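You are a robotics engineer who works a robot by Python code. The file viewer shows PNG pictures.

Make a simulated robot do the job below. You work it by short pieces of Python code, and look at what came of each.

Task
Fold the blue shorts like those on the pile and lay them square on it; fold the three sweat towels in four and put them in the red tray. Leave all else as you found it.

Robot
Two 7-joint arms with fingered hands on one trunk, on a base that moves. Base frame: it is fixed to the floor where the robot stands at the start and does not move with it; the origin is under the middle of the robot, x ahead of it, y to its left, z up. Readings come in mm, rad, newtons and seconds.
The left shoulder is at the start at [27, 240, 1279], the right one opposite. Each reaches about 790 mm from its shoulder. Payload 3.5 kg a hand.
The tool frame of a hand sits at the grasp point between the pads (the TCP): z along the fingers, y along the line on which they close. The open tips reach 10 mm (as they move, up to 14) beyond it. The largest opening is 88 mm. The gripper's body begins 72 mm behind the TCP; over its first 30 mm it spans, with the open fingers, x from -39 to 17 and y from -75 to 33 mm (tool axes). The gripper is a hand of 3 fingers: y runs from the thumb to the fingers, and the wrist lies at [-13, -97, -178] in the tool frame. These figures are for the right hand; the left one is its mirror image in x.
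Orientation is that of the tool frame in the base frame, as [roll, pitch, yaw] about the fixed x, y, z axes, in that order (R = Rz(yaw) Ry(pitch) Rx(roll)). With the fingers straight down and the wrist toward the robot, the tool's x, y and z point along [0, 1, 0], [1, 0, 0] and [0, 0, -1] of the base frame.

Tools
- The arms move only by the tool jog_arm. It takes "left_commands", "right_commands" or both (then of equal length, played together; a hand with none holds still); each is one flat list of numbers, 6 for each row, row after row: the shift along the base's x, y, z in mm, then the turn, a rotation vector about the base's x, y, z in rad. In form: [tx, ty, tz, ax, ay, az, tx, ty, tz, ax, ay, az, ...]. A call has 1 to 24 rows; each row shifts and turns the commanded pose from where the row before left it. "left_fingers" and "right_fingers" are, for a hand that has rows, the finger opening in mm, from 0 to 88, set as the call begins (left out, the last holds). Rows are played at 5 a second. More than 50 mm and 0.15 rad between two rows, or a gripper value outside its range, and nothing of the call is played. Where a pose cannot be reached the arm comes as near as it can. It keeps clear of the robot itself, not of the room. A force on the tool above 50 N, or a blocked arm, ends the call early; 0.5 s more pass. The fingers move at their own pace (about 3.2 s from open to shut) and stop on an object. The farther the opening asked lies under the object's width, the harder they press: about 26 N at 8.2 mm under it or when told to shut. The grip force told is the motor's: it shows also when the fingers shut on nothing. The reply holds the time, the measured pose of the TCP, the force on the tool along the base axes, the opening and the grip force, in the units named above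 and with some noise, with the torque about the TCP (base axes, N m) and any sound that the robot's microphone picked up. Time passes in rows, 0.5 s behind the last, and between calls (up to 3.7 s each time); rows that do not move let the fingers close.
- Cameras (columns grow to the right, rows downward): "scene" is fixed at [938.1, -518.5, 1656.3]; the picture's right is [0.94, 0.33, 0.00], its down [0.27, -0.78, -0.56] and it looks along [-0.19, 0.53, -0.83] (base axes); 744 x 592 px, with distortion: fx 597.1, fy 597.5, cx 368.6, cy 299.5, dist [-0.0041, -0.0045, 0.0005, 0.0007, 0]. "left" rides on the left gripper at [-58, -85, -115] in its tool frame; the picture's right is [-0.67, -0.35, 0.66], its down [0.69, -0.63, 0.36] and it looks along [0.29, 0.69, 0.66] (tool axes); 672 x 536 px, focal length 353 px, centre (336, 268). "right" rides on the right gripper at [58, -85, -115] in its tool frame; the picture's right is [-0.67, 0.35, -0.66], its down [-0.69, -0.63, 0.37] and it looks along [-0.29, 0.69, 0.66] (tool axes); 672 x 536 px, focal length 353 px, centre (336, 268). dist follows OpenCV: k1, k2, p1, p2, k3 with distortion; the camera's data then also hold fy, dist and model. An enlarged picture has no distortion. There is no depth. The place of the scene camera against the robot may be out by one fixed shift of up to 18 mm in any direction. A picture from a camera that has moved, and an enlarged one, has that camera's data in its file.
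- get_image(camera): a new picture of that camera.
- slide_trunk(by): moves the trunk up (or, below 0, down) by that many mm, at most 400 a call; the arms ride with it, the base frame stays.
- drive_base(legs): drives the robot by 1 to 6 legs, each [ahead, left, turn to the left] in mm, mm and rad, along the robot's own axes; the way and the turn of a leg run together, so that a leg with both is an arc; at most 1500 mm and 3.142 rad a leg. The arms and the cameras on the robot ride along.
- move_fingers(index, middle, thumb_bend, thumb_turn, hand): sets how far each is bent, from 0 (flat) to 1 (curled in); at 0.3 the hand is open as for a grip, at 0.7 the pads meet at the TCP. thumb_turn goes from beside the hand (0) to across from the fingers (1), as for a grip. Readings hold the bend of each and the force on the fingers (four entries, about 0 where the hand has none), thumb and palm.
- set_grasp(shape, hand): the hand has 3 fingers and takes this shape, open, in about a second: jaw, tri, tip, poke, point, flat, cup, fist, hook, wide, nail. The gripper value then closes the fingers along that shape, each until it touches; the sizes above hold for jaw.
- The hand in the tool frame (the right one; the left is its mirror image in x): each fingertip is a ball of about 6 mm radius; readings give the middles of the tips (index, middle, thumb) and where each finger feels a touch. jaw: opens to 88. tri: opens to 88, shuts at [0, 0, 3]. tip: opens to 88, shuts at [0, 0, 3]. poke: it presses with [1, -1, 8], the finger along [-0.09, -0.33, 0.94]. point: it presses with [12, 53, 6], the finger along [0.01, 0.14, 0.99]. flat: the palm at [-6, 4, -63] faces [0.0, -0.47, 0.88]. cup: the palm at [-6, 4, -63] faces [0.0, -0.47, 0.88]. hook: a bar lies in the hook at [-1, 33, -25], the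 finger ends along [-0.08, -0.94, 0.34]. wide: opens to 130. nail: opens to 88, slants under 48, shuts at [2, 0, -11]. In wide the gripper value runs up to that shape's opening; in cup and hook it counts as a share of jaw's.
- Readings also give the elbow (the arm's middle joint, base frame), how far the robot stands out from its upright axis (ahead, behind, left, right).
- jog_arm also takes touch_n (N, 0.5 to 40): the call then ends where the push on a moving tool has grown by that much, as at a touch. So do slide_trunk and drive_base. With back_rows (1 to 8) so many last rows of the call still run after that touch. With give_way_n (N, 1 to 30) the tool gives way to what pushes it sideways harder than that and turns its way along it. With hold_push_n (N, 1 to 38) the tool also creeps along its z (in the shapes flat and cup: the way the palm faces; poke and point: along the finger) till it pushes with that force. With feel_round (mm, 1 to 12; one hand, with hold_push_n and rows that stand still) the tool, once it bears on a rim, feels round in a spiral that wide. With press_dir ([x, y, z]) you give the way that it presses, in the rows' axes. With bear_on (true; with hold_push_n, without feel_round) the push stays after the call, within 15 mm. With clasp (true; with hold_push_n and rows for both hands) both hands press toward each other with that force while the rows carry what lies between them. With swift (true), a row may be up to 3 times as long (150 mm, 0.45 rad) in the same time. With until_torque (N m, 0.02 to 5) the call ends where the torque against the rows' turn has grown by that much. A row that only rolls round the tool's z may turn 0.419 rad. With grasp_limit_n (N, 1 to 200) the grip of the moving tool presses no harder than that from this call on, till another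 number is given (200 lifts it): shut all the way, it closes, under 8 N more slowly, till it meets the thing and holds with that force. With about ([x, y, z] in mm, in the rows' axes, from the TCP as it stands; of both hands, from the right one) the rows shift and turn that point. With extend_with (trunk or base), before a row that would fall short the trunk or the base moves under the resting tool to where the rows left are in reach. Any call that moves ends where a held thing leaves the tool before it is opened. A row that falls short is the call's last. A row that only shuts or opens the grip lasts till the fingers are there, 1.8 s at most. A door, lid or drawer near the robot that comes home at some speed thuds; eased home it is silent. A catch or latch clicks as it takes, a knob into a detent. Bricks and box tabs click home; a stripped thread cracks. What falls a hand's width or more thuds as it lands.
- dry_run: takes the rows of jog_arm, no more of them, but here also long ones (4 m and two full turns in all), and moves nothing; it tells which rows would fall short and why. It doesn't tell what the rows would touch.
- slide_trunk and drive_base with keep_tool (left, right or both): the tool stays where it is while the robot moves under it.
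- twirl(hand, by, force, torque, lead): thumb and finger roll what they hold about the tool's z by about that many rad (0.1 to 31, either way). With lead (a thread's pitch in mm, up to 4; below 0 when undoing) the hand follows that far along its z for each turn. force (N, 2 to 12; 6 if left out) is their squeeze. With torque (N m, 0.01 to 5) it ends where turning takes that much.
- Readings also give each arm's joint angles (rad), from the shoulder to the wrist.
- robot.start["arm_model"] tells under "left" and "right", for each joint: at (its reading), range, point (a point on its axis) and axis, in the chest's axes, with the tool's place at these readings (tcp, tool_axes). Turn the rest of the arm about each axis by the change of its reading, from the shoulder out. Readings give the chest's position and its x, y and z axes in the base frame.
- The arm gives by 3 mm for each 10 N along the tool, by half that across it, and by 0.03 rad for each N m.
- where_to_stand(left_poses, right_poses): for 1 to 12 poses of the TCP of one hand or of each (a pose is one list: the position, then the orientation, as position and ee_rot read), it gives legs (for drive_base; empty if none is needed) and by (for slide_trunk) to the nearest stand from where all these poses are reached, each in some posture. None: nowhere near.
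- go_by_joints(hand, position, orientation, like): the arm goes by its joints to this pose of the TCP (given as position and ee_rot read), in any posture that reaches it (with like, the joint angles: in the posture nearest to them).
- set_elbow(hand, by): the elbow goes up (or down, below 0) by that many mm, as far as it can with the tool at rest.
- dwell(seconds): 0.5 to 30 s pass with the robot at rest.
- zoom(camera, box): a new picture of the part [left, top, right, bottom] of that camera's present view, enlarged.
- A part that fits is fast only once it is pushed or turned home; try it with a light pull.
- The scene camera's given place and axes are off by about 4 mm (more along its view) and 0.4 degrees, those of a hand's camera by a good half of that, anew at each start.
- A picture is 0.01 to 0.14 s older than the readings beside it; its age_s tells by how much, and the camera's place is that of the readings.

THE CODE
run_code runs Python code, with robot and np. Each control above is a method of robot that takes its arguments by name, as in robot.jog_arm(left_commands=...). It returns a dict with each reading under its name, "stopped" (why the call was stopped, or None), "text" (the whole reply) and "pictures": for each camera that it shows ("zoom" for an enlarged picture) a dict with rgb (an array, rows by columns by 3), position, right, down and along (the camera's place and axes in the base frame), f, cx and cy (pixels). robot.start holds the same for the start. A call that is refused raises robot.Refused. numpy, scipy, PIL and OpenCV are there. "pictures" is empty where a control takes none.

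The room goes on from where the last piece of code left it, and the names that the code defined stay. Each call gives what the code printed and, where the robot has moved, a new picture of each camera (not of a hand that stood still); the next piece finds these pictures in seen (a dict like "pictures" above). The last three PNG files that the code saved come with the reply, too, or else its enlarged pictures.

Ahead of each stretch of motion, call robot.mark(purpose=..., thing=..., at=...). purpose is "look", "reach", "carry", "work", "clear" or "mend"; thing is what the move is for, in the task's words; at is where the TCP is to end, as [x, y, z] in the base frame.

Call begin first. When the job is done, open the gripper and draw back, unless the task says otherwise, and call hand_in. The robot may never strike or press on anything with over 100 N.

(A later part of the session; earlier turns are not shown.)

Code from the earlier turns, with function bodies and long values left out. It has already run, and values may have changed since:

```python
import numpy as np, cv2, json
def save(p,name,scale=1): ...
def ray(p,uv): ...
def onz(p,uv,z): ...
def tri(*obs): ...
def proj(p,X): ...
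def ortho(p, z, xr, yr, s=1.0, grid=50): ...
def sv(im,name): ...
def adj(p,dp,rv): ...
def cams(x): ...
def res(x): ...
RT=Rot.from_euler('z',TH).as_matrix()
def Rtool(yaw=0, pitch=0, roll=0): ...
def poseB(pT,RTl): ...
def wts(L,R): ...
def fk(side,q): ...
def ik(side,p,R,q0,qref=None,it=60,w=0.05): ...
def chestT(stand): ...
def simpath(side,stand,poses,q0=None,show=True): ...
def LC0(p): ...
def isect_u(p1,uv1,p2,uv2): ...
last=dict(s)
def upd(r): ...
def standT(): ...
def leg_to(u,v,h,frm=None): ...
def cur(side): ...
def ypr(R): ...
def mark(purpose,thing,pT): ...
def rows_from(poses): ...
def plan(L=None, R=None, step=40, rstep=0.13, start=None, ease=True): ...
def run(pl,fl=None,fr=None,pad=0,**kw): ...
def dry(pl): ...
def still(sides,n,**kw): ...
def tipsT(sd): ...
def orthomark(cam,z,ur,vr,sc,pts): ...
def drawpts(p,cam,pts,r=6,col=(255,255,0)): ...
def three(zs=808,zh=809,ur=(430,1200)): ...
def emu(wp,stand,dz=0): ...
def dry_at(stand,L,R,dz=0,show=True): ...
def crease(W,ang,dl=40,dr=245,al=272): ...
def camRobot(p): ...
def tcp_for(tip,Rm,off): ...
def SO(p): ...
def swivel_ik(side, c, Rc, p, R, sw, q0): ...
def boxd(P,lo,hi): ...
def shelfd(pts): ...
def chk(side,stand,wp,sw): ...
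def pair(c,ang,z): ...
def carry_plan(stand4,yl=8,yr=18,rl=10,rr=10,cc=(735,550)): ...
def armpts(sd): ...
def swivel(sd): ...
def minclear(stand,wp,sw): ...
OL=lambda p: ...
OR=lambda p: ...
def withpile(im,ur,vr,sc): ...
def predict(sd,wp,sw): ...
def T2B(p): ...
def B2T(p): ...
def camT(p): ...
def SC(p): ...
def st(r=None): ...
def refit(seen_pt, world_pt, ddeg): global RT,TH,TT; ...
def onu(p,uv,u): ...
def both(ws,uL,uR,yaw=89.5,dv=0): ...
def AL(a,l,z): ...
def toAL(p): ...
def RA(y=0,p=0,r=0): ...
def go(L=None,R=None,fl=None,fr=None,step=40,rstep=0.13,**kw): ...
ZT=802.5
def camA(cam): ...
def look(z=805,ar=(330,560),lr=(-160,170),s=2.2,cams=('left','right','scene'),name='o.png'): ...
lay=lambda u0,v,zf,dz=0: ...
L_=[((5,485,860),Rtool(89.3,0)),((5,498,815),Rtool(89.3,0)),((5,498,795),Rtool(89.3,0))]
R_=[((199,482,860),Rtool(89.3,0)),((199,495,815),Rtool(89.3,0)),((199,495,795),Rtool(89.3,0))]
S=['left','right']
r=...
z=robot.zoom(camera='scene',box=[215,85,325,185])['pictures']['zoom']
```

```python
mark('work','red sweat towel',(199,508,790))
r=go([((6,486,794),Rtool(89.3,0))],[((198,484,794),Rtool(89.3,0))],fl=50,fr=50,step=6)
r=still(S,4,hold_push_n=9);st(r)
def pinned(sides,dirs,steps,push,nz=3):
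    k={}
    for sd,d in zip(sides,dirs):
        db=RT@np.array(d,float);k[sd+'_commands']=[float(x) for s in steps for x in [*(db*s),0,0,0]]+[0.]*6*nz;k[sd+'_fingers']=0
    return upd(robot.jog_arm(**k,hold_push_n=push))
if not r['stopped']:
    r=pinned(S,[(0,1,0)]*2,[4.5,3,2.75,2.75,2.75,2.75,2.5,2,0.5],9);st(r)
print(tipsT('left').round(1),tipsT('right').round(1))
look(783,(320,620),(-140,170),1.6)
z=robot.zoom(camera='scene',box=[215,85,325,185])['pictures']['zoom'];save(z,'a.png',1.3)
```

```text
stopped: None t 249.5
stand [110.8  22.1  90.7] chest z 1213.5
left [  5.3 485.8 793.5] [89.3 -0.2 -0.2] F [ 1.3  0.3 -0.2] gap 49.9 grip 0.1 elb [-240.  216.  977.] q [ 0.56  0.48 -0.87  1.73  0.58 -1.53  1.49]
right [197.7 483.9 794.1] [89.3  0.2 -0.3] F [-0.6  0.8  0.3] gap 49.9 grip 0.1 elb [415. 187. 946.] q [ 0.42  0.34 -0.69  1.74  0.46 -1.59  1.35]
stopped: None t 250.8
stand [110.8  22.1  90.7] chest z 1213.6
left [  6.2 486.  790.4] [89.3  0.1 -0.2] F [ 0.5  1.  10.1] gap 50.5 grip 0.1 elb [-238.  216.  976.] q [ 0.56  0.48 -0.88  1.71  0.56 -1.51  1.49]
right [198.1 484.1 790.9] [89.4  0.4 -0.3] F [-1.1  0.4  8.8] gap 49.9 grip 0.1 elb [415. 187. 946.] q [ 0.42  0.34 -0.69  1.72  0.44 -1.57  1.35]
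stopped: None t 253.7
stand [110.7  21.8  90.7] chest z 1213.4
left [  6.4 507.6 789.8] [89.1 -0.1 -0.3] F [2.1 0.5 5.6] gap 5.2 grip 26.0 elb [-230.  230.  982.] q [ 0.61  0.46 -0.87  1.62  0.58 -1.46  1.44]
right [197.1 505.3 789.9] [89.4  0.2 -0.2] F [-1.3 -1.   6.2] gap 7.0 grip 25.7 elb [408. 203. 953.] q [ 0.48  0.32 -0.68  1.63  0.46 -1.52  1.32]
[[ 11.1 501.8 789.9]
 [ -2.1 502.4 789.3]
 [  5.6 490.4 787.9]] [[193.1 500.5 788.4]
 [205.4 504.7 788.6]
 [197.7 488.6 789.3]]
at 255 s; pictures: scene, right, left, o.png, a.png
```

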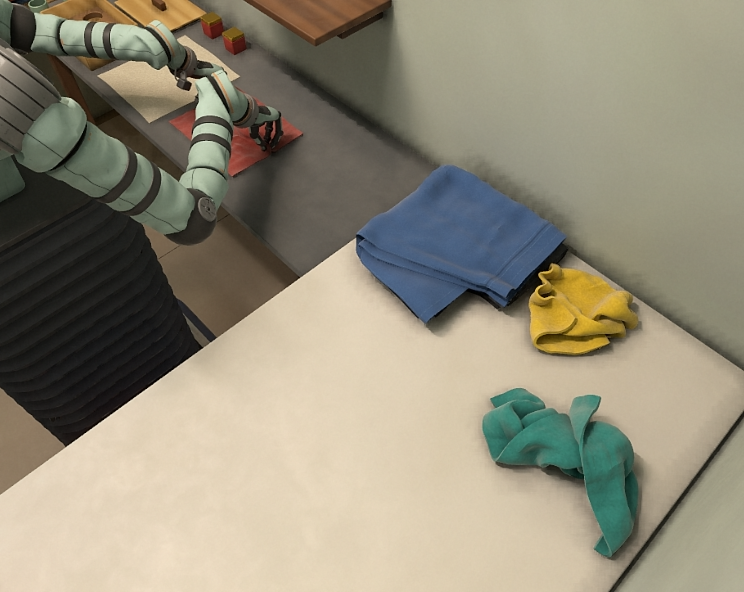

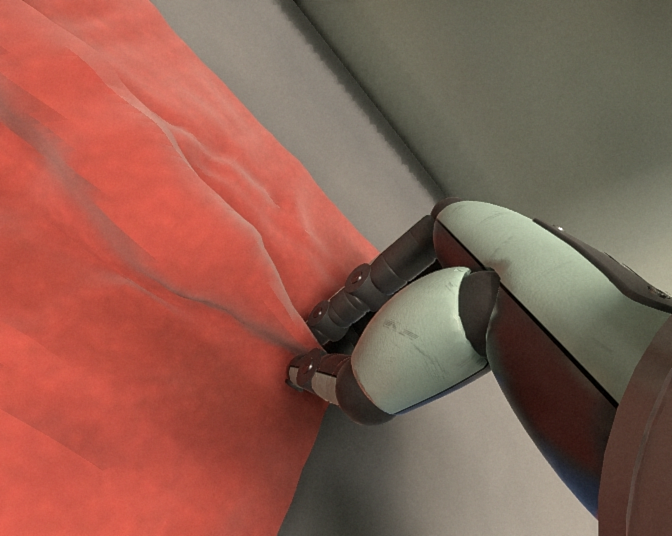

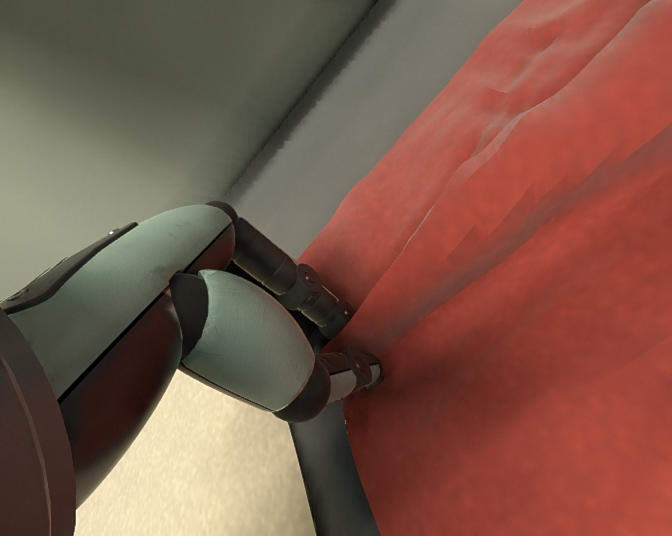

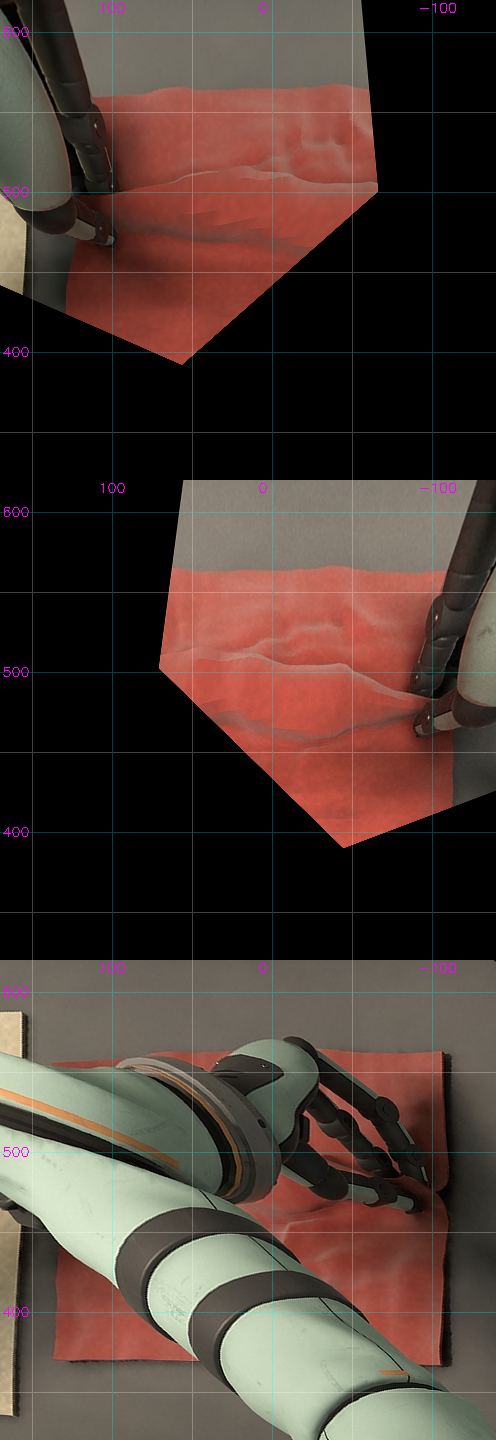

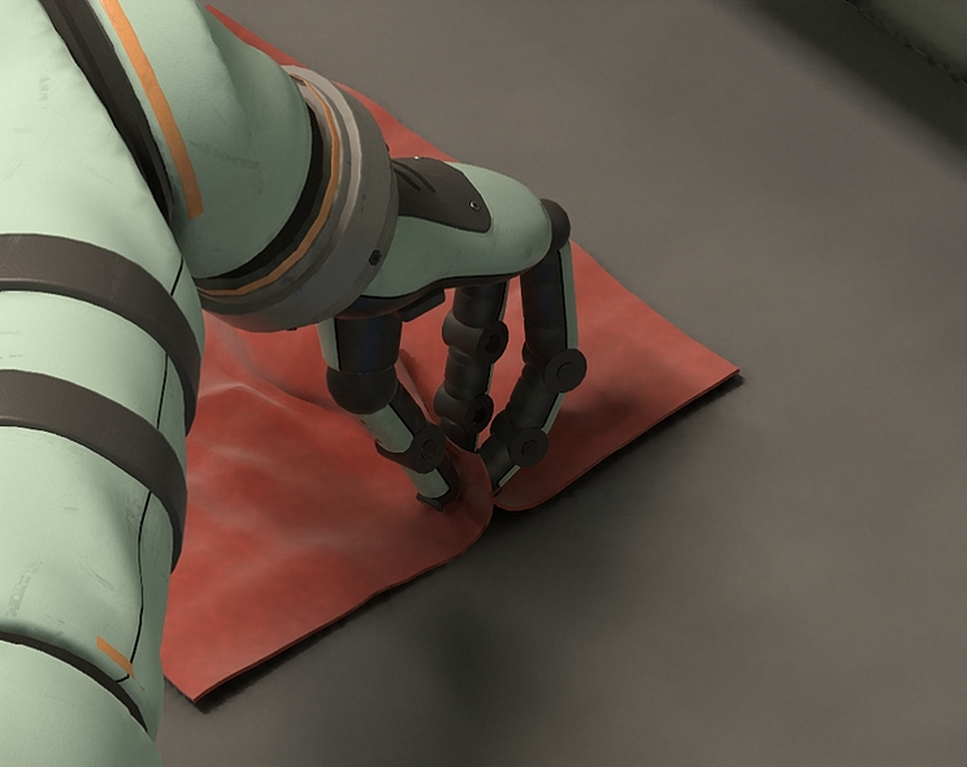

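```python
mark('carry','red sweat towel',(198,440,1000))
ws=[(505,830,0),(490,890,2),(455,950,5),(440,1000,8)]
L_=[((5.5,v+1,z),Rtool(89.5,p)) for v,z,p in ws];R_=[((198,v,z),Rtool(89.5,p)) for v,z,p in ws]
r=go(L_,R_,step=22)
print(shelfd(armpts('left')),shelfd(armpts('right')))
z=robot.zoom(camera='scene',box=[170,20,300,150])['pictures']['zoom'];save(z,'a.png',1.3)
```

```text
stopped: None t 258.1
stand [110.8  22.1  90.7] chest z 1213.7
left [  5.1 443.1 997. ] [89.5  7.9  0.2] F [ 1.3 -0.1 -0.8] gap 0.0 grip 26.1 elb [-209.  232.  977.] q [ 0.6   0.36 -0.57  2.3   1.02 -2.46  1.76]
right [198.4 442.2 998.2] [89.4  8.1  0.1] F [-0.4 -0.8 -0.8] gap 0.0 grip 26.0 elb [375. 213. 952.] q [ 0.51  0.2  -0.49  2.3   0.89 -2.5   1.62]
246.20161506673054 247.43178537639722
at 259 s; pictures: scene, right, left, a.png
```

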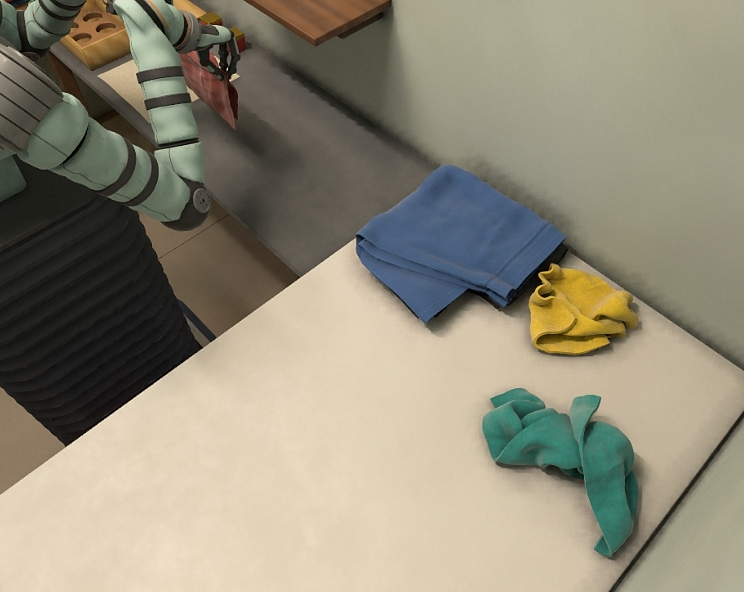

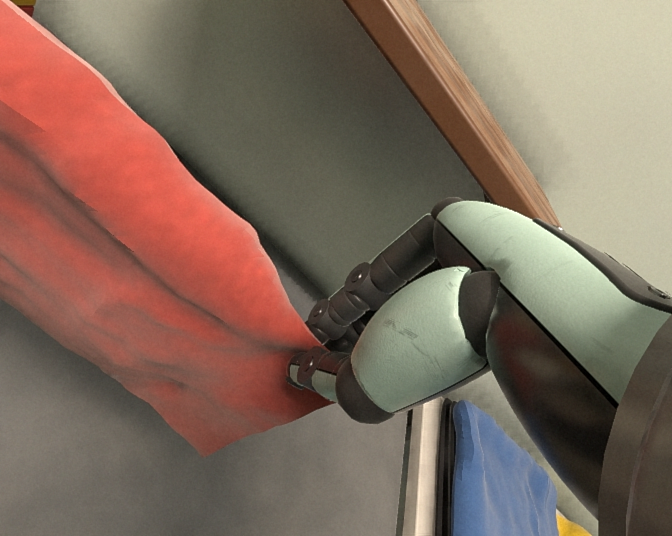

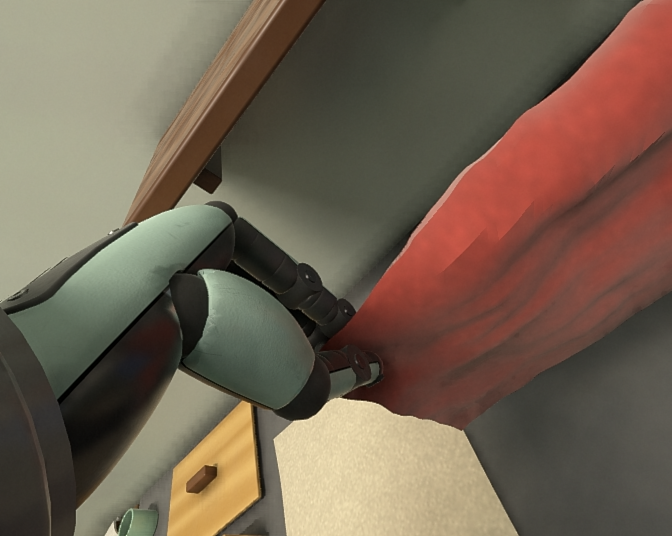

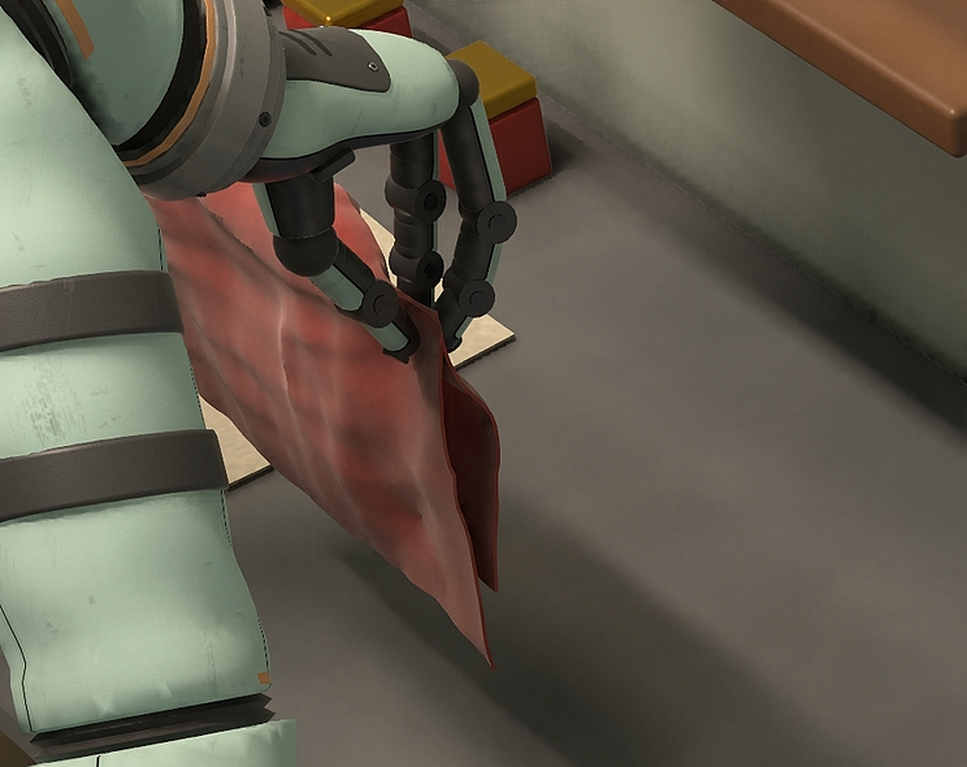

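```python
lg=leg_to(306,17,-17.5);print(lg)
mark('carry','red sweat towel',(680,-190,1000))
r=upd(robot.drive_base(legs=[lg]));st(r)
z=robot.zoom(camera='scene',box=[40,370,260,545])['pictures']['zoom'];q=SC(z)
im=z['rgb'].copy()
for t in proj(q,tipsT('left')): cv2.circle(im,(int(t[0]),int(t[1])),5,(255,255,0),1)
sv(im,'a.png');print(proj(q,tipsT('left')))
```

```text
[179.10098836676875, -140.40465617719582, -1.888175775171767]
stopped: None t 264.2
stand [293.8  16.4 -14.7] chest z 1213.6
left [7.313e+02 4.000e-01 9.965e+02] [-15.6   7.9   0.2] F [ 0.6 -1.4  0.1] gap 0.0 grip 25.8 elb [583. 263. 977.] q [ 0.6   0.36 -0.57  2.3   1.02 -2.46  1.76]
right [ 679.8 -186.7  997.3] [-15.7   8.1   0.1] F [-1.4  1.6 -0.3] gap 0.0 grip 25.9 elb [ 411. -298.  952.] q [ 0.51  0.21 -0.49  2.3   0.89 -2.5   1.62]
[[499.59498099 196.52283426]
 [533.96609114 170.73005257]
 [501.0509969  171.20531002]]
at 264 s; pictures: scene, right, left, a.png
```

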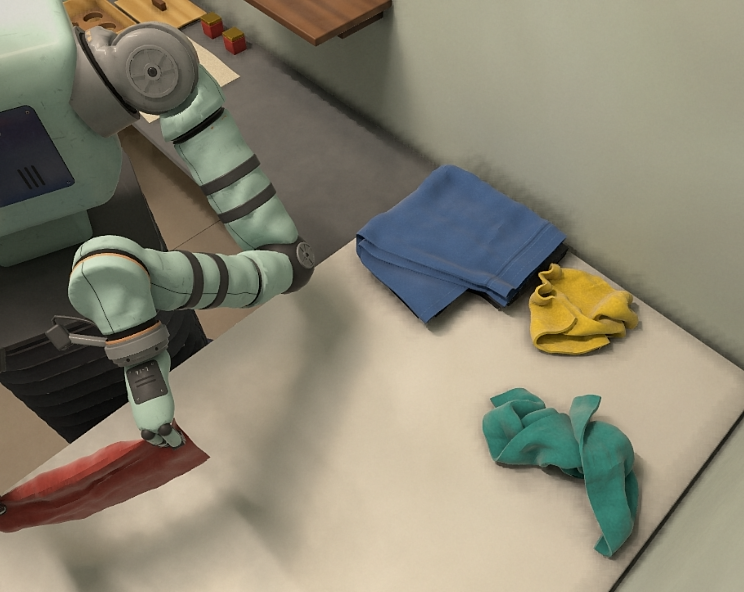

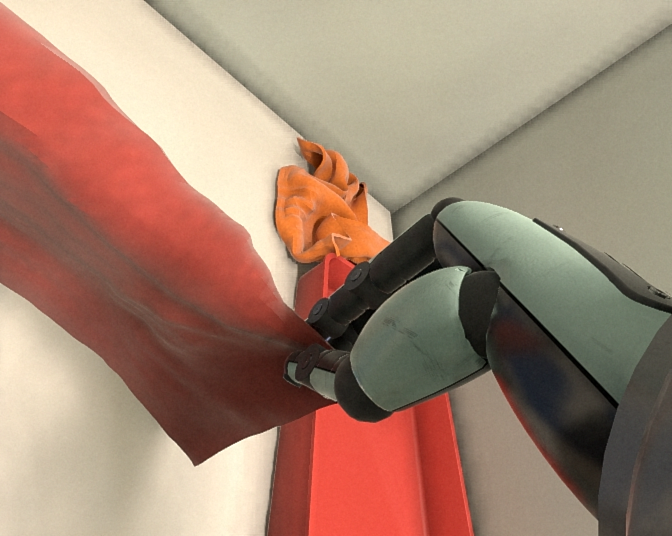

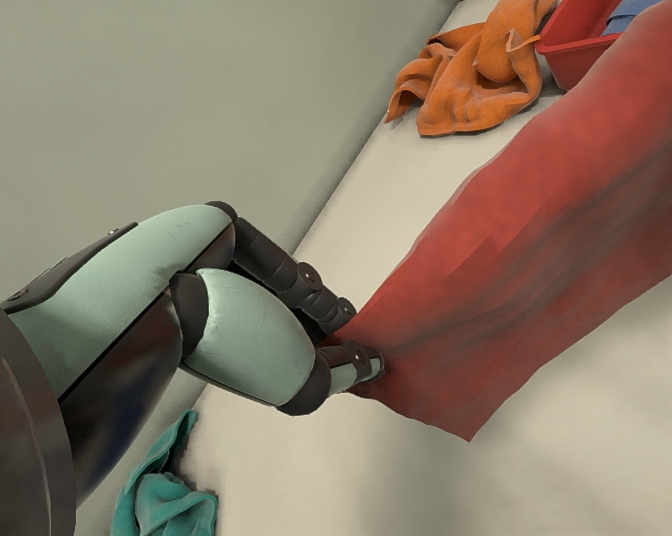

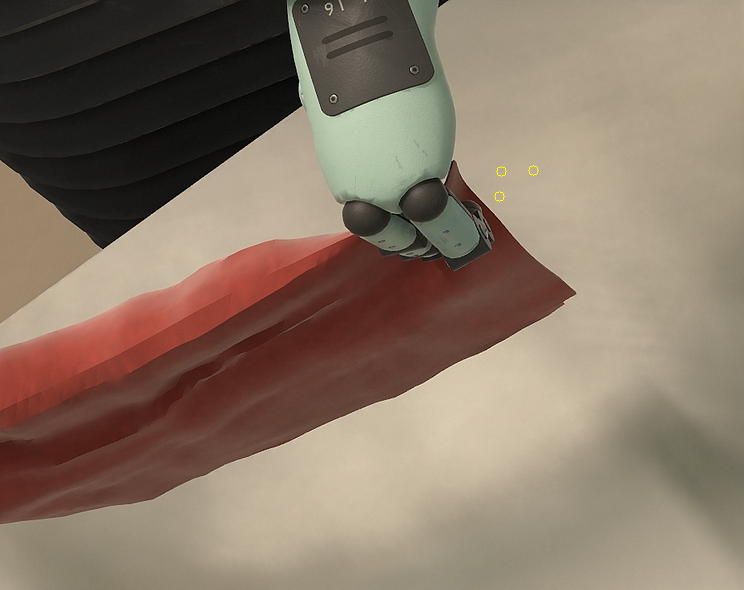

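```python
def fit2(P,W):
    P=np.array(P)[:,:2];W=np.array(W)[:,:2];a=P-P.mean(0);b=W-W.mean(0)
    th=np.arctan2((b[:,0]*a[:,1]-b[:,1]*a[:,0]).sum(),(a*b).sum())
    Rm=np.array([[np.cos(th),-np.sin(th)],[np.sin(th),np.cos(th)]])
    print('ddeg',np.degrees(th).round(2),'res',(a-b@Rm.T).round(1).tolist());return P.mean(0),W.mean(0),np.degrees(th)
pr=camT(seen['right']);pl_=camT(seen['left'])
tp=tipsT('left')[1]
rc=tri((pr,(331,255)),(pl_,(537,47)));print(rc)
P=[tp,rc[0],onz(pr,(391,213),802.5)];Wd=[onz(q,(478,207),tp[2]),(882.6,-331.6,0),(1200,-564,0)]
f=fit2(P,Wd);refit(*f);st()
pr=camT(seen['right']);pl_=camT(seen['left']);ps=SC(seen['scene'])
print('near corner L',tri((pl_,(470,442)),(q,(566,301))),tri((pl_,(470,442)),(q,(576,293))))
```

```text
(array([ 913.2, -308.7,  852.9]), [0.7, 0.7])
ddeg 3.21 res [[-1.0, 1.5], [9.7, -7.0], [-8.7, 5.6]]
stand [291.7  20.  -17.9] chest z 1213.6
left [727.6 -20.4 996.5] [-18.8   7.9   0.2] F [ 0.6 -1.4  0.1] gap 0.0 grip 25.8 elb [594. 250. 977.] q [ 0.6   0.36 -0.57  2.3   1.02 -2.46  1.76]
right [ 665.7 -204.3  997.3] [-18.9   8.1   0.1] F [-1.3  1.7 -0.3] gap 0.0 grip 25.9 elb [ 391. -300.  952.] q [ 0.51  0.21 -0.49  2.3   0.89 -2.5   1.62]
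near corner L (array([7.202e+02, 5.000e-01, 8.753e+02]), [3.7, 3.7]) (array([720.4,   3.1, 874.3]), [1.3, 1.3])
at 264 s; pictures: none, as the robot has not moved
```

```python
print(toAL(cur('left')[0]),toAL(cur('right')[0]))
ws=[(392,104,172,8),(376,106,138,7),(384,107,116,5),(409,107,92,2),(444,107,62,-1),(475,107,36,-4),(494,107,17,-4)]
L_=[(AL(a,l,ZT+h),RA(0,p)) for a,l,h,p in ws];R_=[(AL(a,l-194,ZT+h),RA(0,p)) for a,l,h,p in ws]
mark('work','red sweat towel',R_[-1][0])
r=go(L_,R_,step=18)
look()
```

```text
[427.25079355  95.45977903 996.5       ] [424.83199947 -98.5668414  997.3       ]
stopped: None t 267.6
stand [291.7  20.  -17.9] chest z 1213.2
left [794.3 -29.8 819.7] [-17.8  -3.9  -0.1] F [ 0.4 -0.5  0.4] gap 0.0 grip 25.4 elb [610. 277. 992.] q [ 0.64  0.49 -0.8   1.69  0.75 -1.62  1.46]
right [ 735.  -214.1  819.2] [-18.1  -4.2   0. ] F [-0.4  0.3  0.9] gap 0.0 grip 26.3 elb [ 404. -348.  978.] q [ 0.61  0.39 -0.75  1.66  0.7  -1.67  1.43]
at 268 s; pictures: scene, right, left, o.png
```

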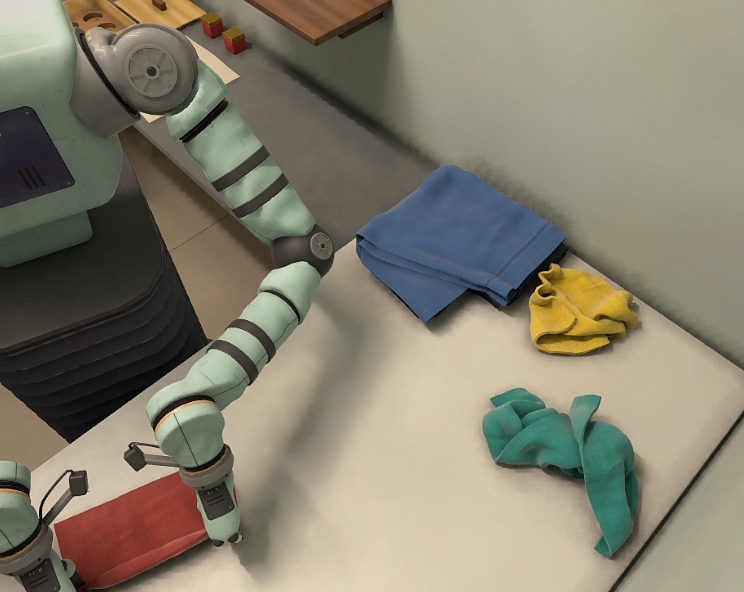

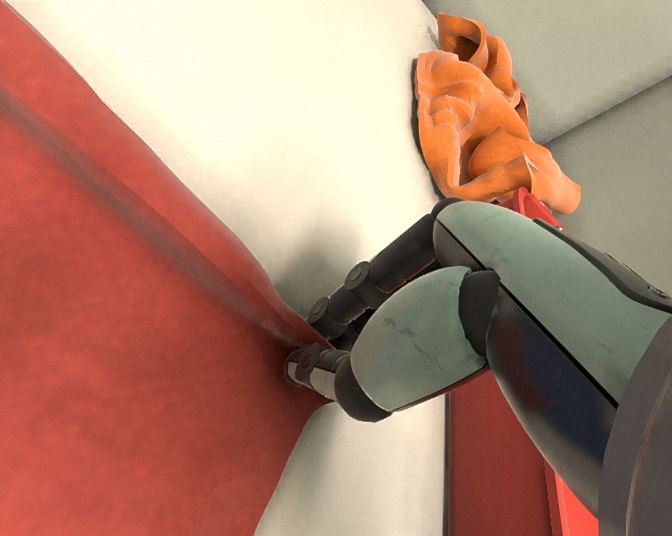

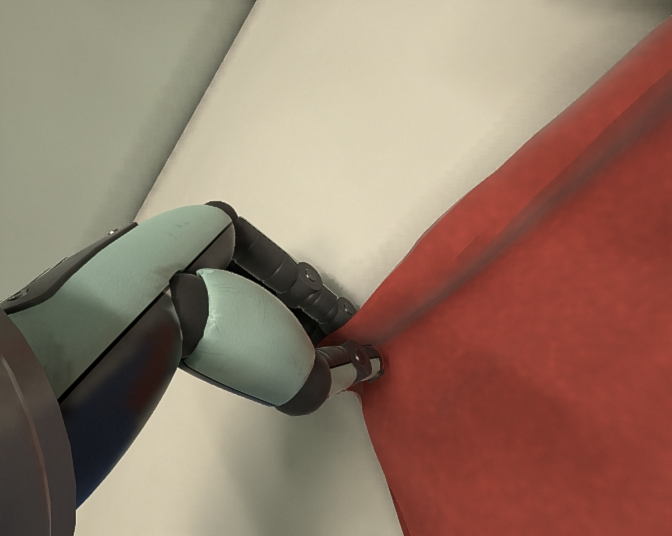

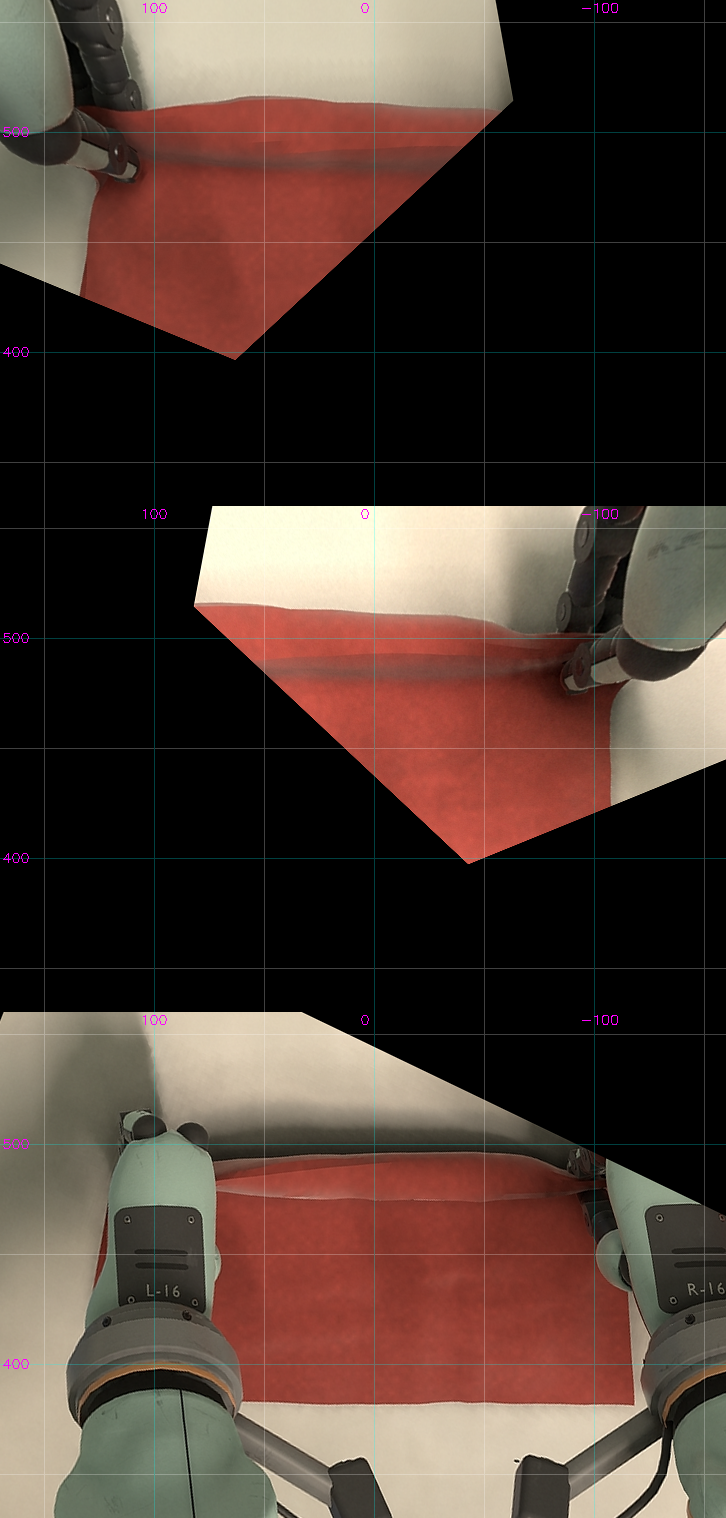

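```python
mark('clear','red sweat towel',AL(503,-87,ZT+20))
r=go([(AL(504,107,ZT+19),RA(0,-3))],[(AL(504,-87,ZT+19),RA(0,-3))],fl=56,fr=60,step=3.5)
L_=[(AL(505,108,ZT+45),RA(0,0)),(AL(475,170,ZT+95),RA(0,0)),(AL(435,225,ZT+130),RA(0,0)),(AL(430,230,ZT+135),RA(0,0))]
R_=[(AL(505,-87,ZT+45),RA(0,0)),(AL(480,-42,ZT+68),RA(45,0)),(AL(455,9,ZT+48),RA(87,0)),(AL(453,12,ZT+32),RA(90,0))]
mark('reach','red sweat towel',R_[-1][0])
r=go(L_,R_,step=30)
look()
```

```text
stopped: None t 269.0
stand [291.7  20.  -17.9] chest z 1213.5
left [804.2 -32.5 821.5] [-17.8  -3.3   0.1] F [ 1.4 -0.6  0.1] gap 53.9 grip 0.0 elb [617. 273. 998.] q [ 0.66  0.5  -0.82  1.66  0.75 -1.59  1.46]
right [ 744.6 -217.8  822.3] [-17.5  -2.9  -0.2] F [-0.8  0.3  0. ] gap 57.4 grip 0.1 elb [ 409. -349.  982.] q [ 0.63  0.39 -0.75  1.63  0.69 -1.64  1.41]
stopped: None t 273.0
stand [291.7  20.  -17.9] chest z 1214.3
left [771.8 106.9 937.1] [-17.8   0.   -0.1] F [ 0.9 -0.8 -1.1] gap 53.9 grip 0.1 elb [ 587.  413. 1050.] q [ 0.44  0.95 -0.51  2.26  1.09 -1.79  1.51]
right [ 726.5 -108.   834.7] [71.7  0.1  0.3] F [0.5 0.5 0.9] gap 57.4 grip 0.1 elb [ 466. -360. 1036.] q [ 0.88  0.44 -0.95  1.41  1.65 -1.22 -0.38]
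at 273 s; pictures: scene, right, left, o.png
```

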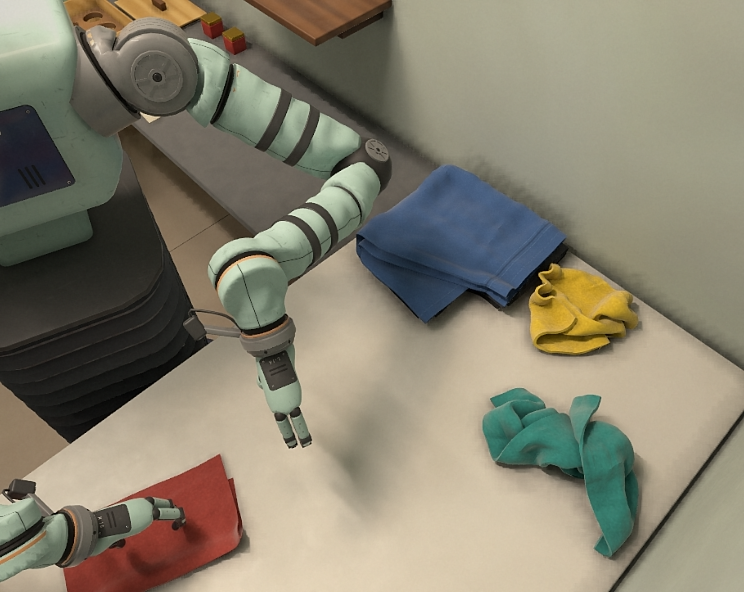

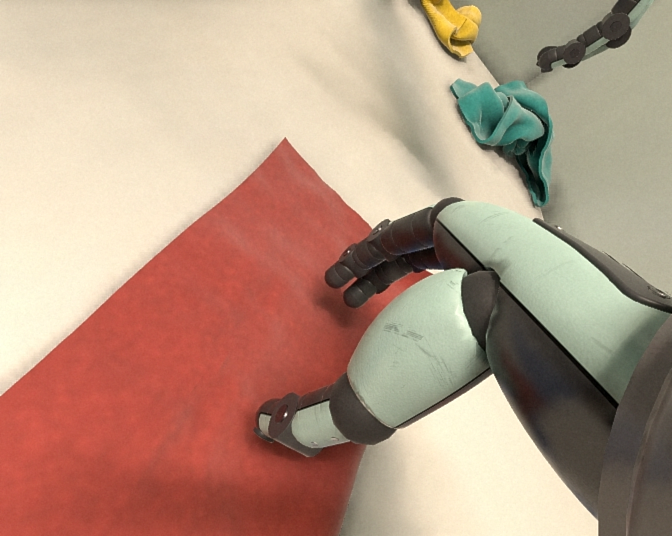

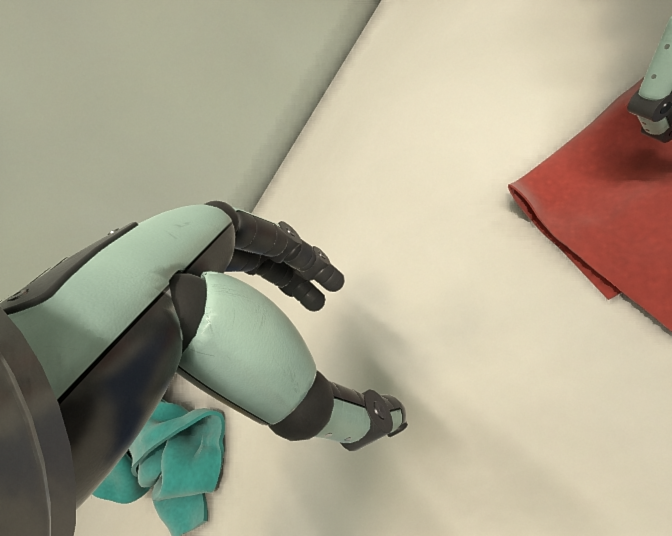

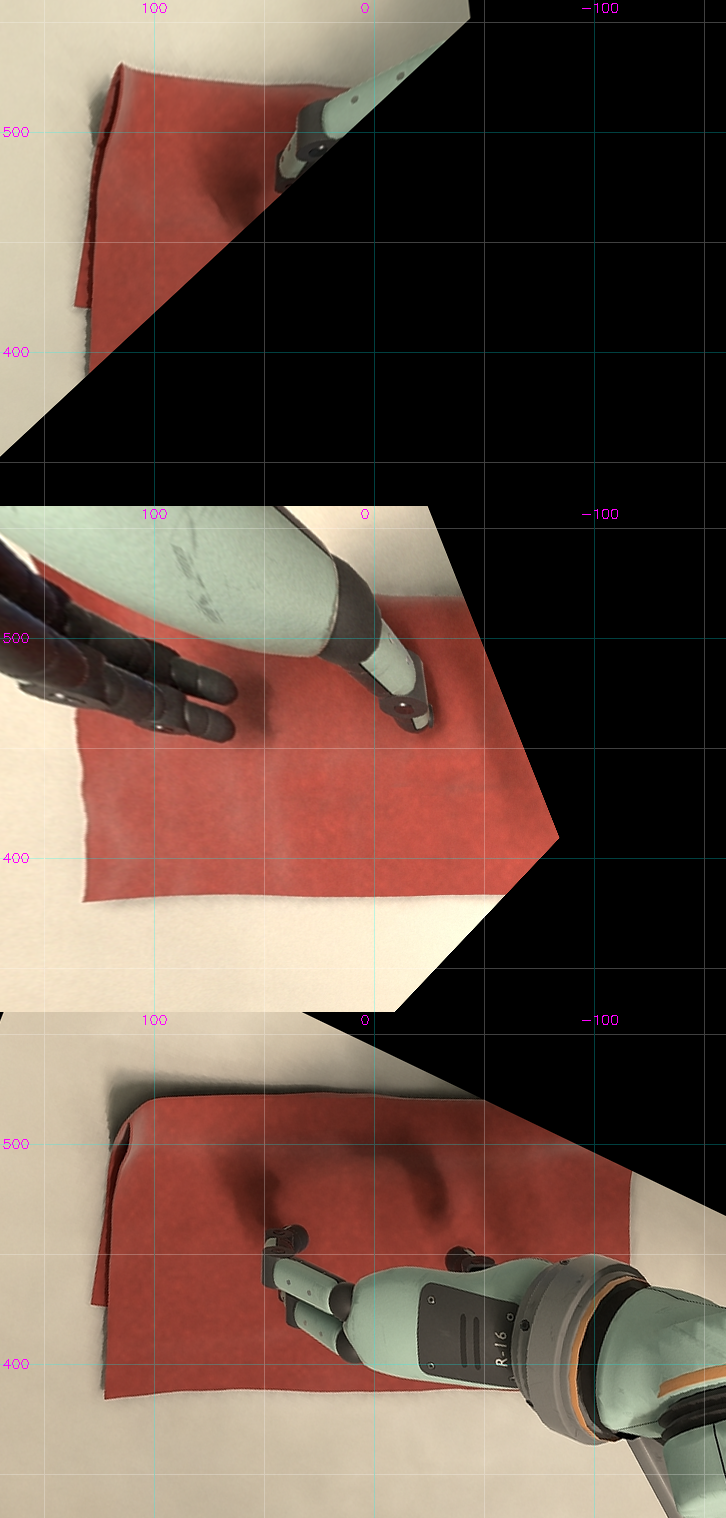

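```python
def enh(im,k=6,s1=2,s2=25):
    g=im[...,0].astype(np.float32)+im[...,1]
    a=cv2.GaussianBlur(g,(0,0),sigmaX=s1*4,sigmaY=s1);b=cv2.GaussianBlur(g,(0,0),sigmaX=s1*4,sigmaY=s2)
    return np.repeat(np.clip(128+k*(a-b),0,255).astype(np.uint8)[...,None],3,2)
ims=[]
for c in('right','scene'):
    acc=0
    for i in range(4):
        if c=='scene': p=robot.zoom(camera='scene',box=[50,445,255,591])['pictures']['zoom'];cam=camA(SC(p))
        else: cam=camA(camT(robot.get_image(camera=c)['pictures'][c]))
        acc=acc+ortho(cam,807,(360,540),(-140,150),2.5,grid=0).astype(np.float32)/4
    ims.append(enh(acc))
sv(np.vstack(ims),'a.png');save(p,'b.png',1.4)
print(tipsT('right').round(1),[toAL(t).round(1) for t in tipsT('right')])
```

```text
[[ 733.9  -71.9  831.6]
 [ 745.5  -78.   830.8]
 [ 714.8 -142.8  832.8]] [array([449.1,  48.4, 831.6]), array([462. ,  46.2, 830.8]), array([452.7, -24.9, 832.8])]
at 273 s; pictures: a.png, b.png
```

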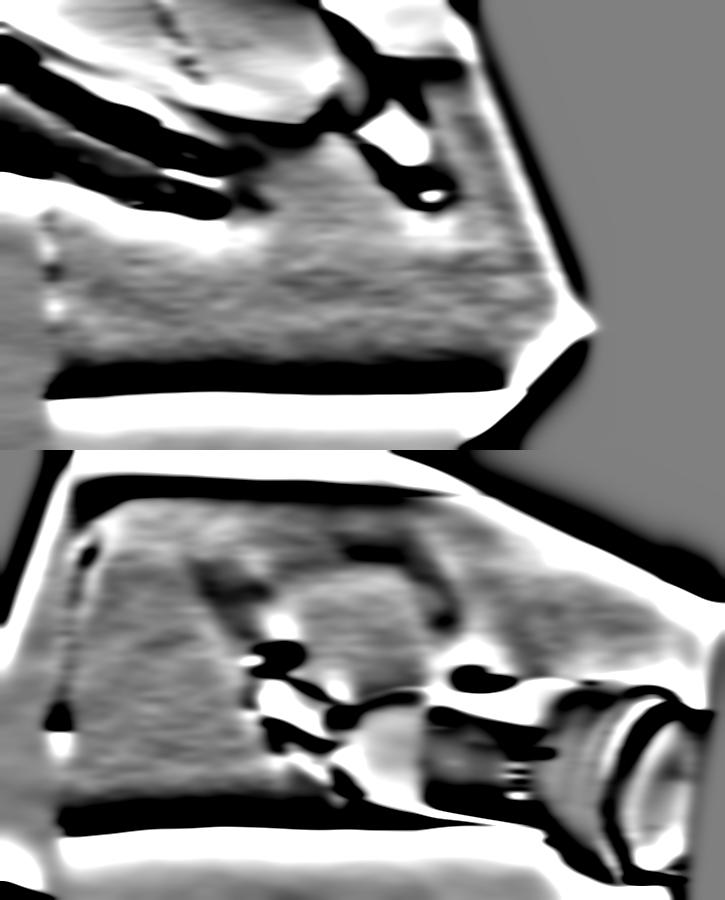

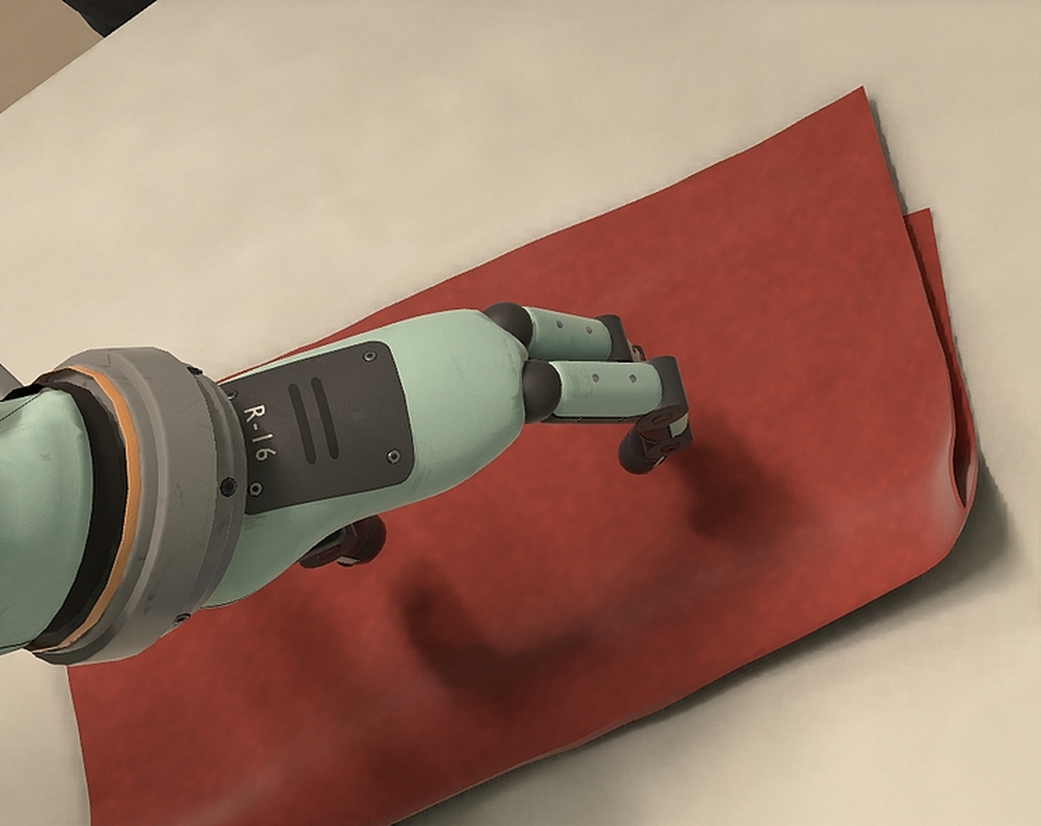

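```python
mark('mend','red sweat towel',AL(410,20,ZT+10))
r=go(None,[(AL(405,18,ZT+30),RA(94,1)),(AL(384.5,20,ZT+13.5),RA(95,1.2))],fr=88,step=16)
r=still(['right'],4,hold_push_n=5);st(r);print([toAL(t).round(1) for t in tipsT('right')])
p=robot.get_image(camera='right')['pictures']['right'];save(p,'a.png')
d=RT@(AL(1,0,0)-AL(0,0,0))
r=upd(robot.jog_arm(right_commands=[float(x) for s in [2,4,4.5,4.5,4.5,4,2.5] for x in [*(d*s),0,0,0]],hold_push_n=5));st(r)
look()
```

```text
stopped: None t 274.5
stand [291.7  20.  -17.9] chest z 1214.3
left [771.8 106.9 937.2] [-17.8   0.   -0.1] F [ 0.8 -0.8 -1.1] gap 53.9 grip 0.1 elb [ 587.  412. 1050.] q [ 0.44  0.95 -0.51  2.26  1.09 -1.79  1.51]
right [663.8 -79.4 815.6] [77.3  1.1 -0.1] F [ 0.3 -0.1  1.2] gap 87.6 grip 0.1 elb [ 436. -369. 1014.] q [ 0.78  0.47 -1.02  1.61  1.55 -1.19 -0.35]
stopped: None t 275.6
stand [291.7  20.  -17.9] chest z 1214.3
left [771.8 106.9 937.1] [-17.8   0.   -0.1] F [ 0.8 -0.8 -1.1] gap 53.9 grip 0.1 elb [ 587.  412. 1050.] q [ 0.44  0.95 -0.51  2.26  1.09 -1.79  1.51]
right [663.5 -79.2 813. ] [77.3  1.1 -0.1] F [-0.1  1.1  0.7] gap 87.6 grip 0.0 elb [ 435. -368. 1013.] q [ 0.77  0.47 -1.02  1.6   1.55 -1.19 -0.35]
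[array([374.5,  67.5, 811.8]), array([389.3,  70.3, 810. ]), array([388.9, -31.3, 810.8])]
stopped: None t 277.5
stand [291.7  20.  -17.9] chest z 1214.3
left [771.5 106.7 936.8] [-17.8   0.1  -0.1] F [ 0.6 -1.  -0.9] gap 53.9 grip 0.1 elb [ 587.  412. 1050.] q [ 0.45  0.94 -0.51  2.26  1.09 -1.79  1.51]
right [688.4 -86.5 810. ] [77.4  1.2 -0.1] F [-0.5  1.7  3.9] gap 87.6 grip 0.1 elb [ 447. -358. 1017.] q [ 0.81  0.43 -1.    1.48  1.61 -1.19 -0.44]
at 277 s; pictures: scene, right, a.png, o.png
```

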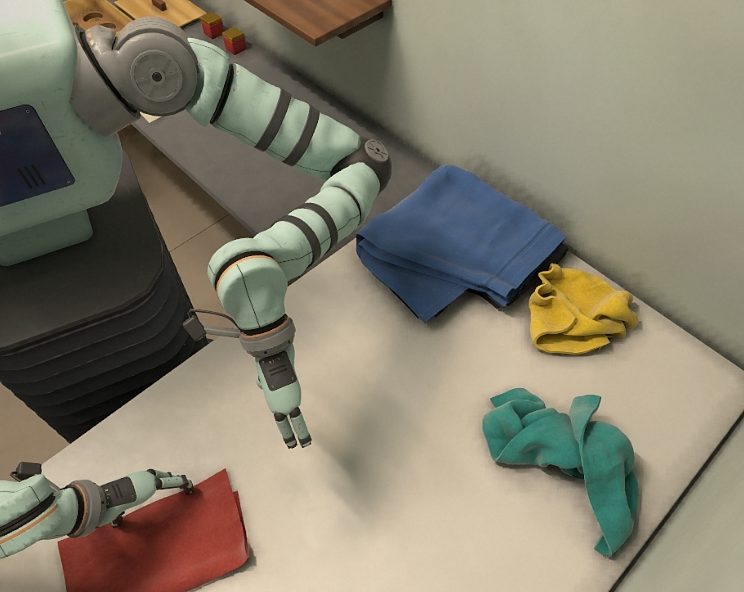

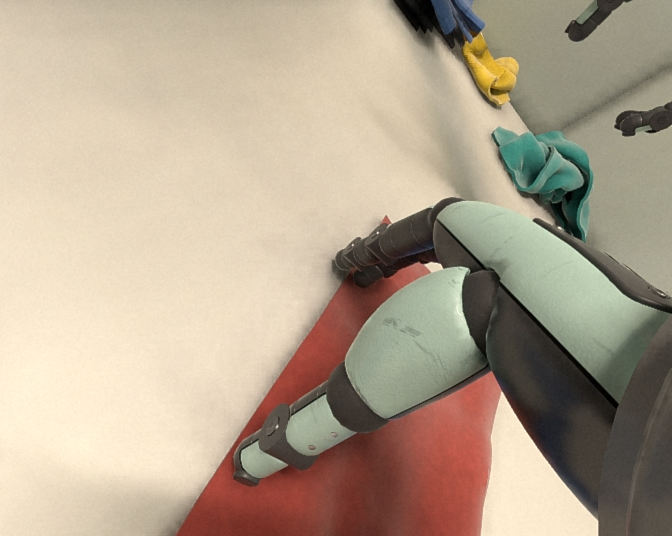

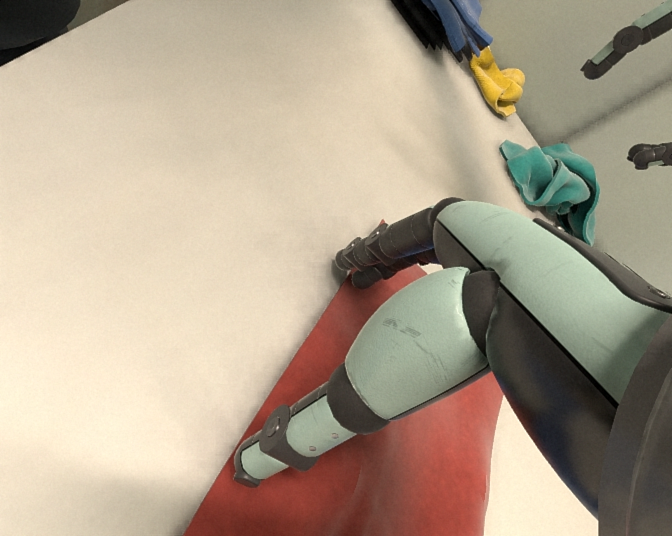

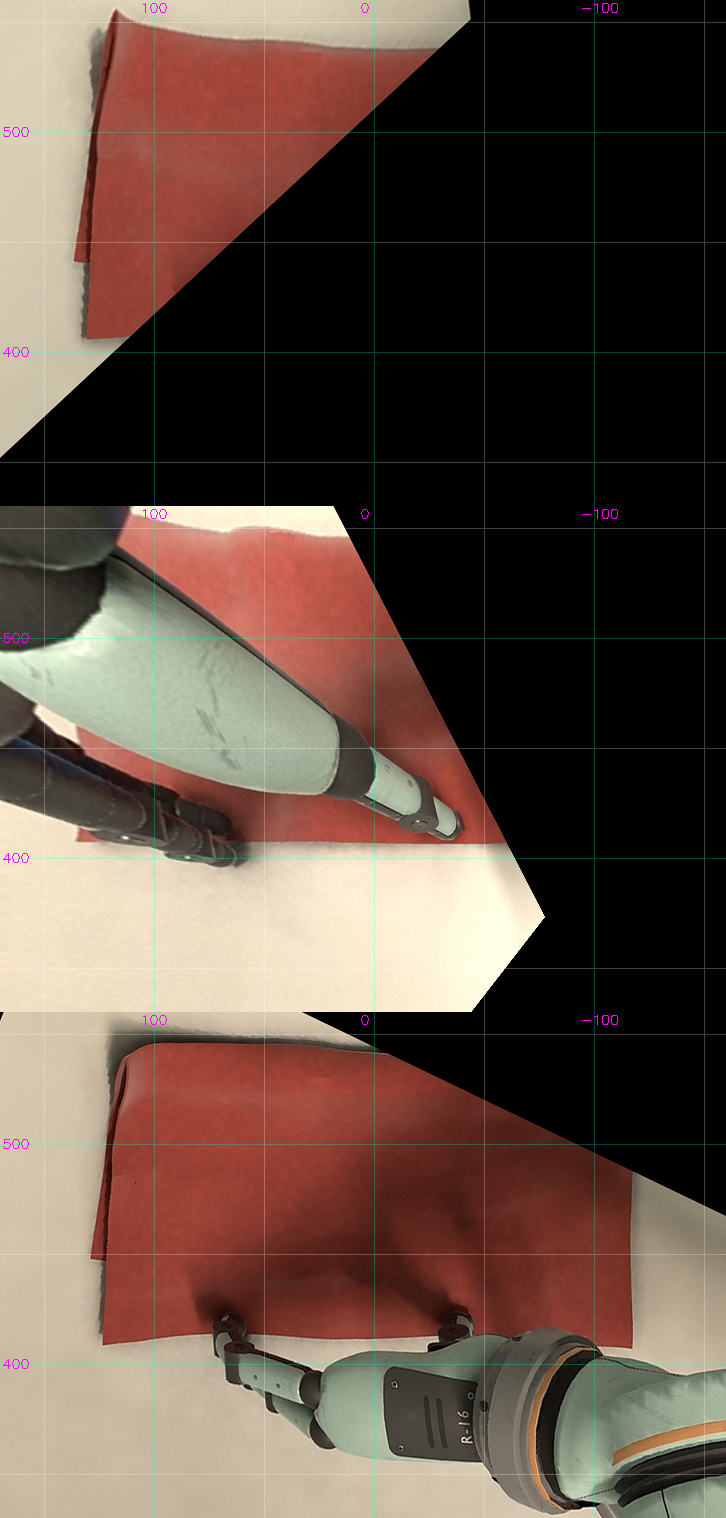

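```python
for rl in (0,6):
    L_=[(AL(480,170,ZT+105),RA(-40,0)),(AL(548,60,ZT+60),RA(-85,1,rl)),(AL(555,35,ZT+30),RA(-90,1.2,rl)),(AL(553,35,ZT+9.5),RA(-90,1.2,rl))]
    r=robot.dry_run(left_commands=rows_from([cur('left')]+L_));print(r['text'][:420])
predict('left',L_,swivel('left'))
```

```text
every row is in reach
left fingertips at the last pose, as now bent (base frame): [[663.0, -501.0, 810.0], [674.0, -512.0, 810.0], [715.0, -455.0, 809.0]]
every row is in reach
left fingertips at the last pose, as now bent (base frame): [[664.0, -502.0, 810.0], [674.0, -512.0, 811.0], [715.0, -455.0, 809.0]]
left [801.  34. 908.] e 0 sw 63 E [ 620.  372. 1050.] W [ 760.  123. 1085.] shelf 315
left [832. -91. 862.] e 0 sw 63 E [ 673.  234. 1065.] W [ 848.    8. 1039.] shelf 361
left [ 831. -117.  832.] e 0 sw 63 E [ 670.  192. 1065.] W [ 856.  -20. 1009.] shelf 362
left [ 829. -117.  812.] e 0 sw 63 E [ 665.  186. 1059.] W [854. -19. 988.] shelf 361
at 277 s; pictures: scene
```

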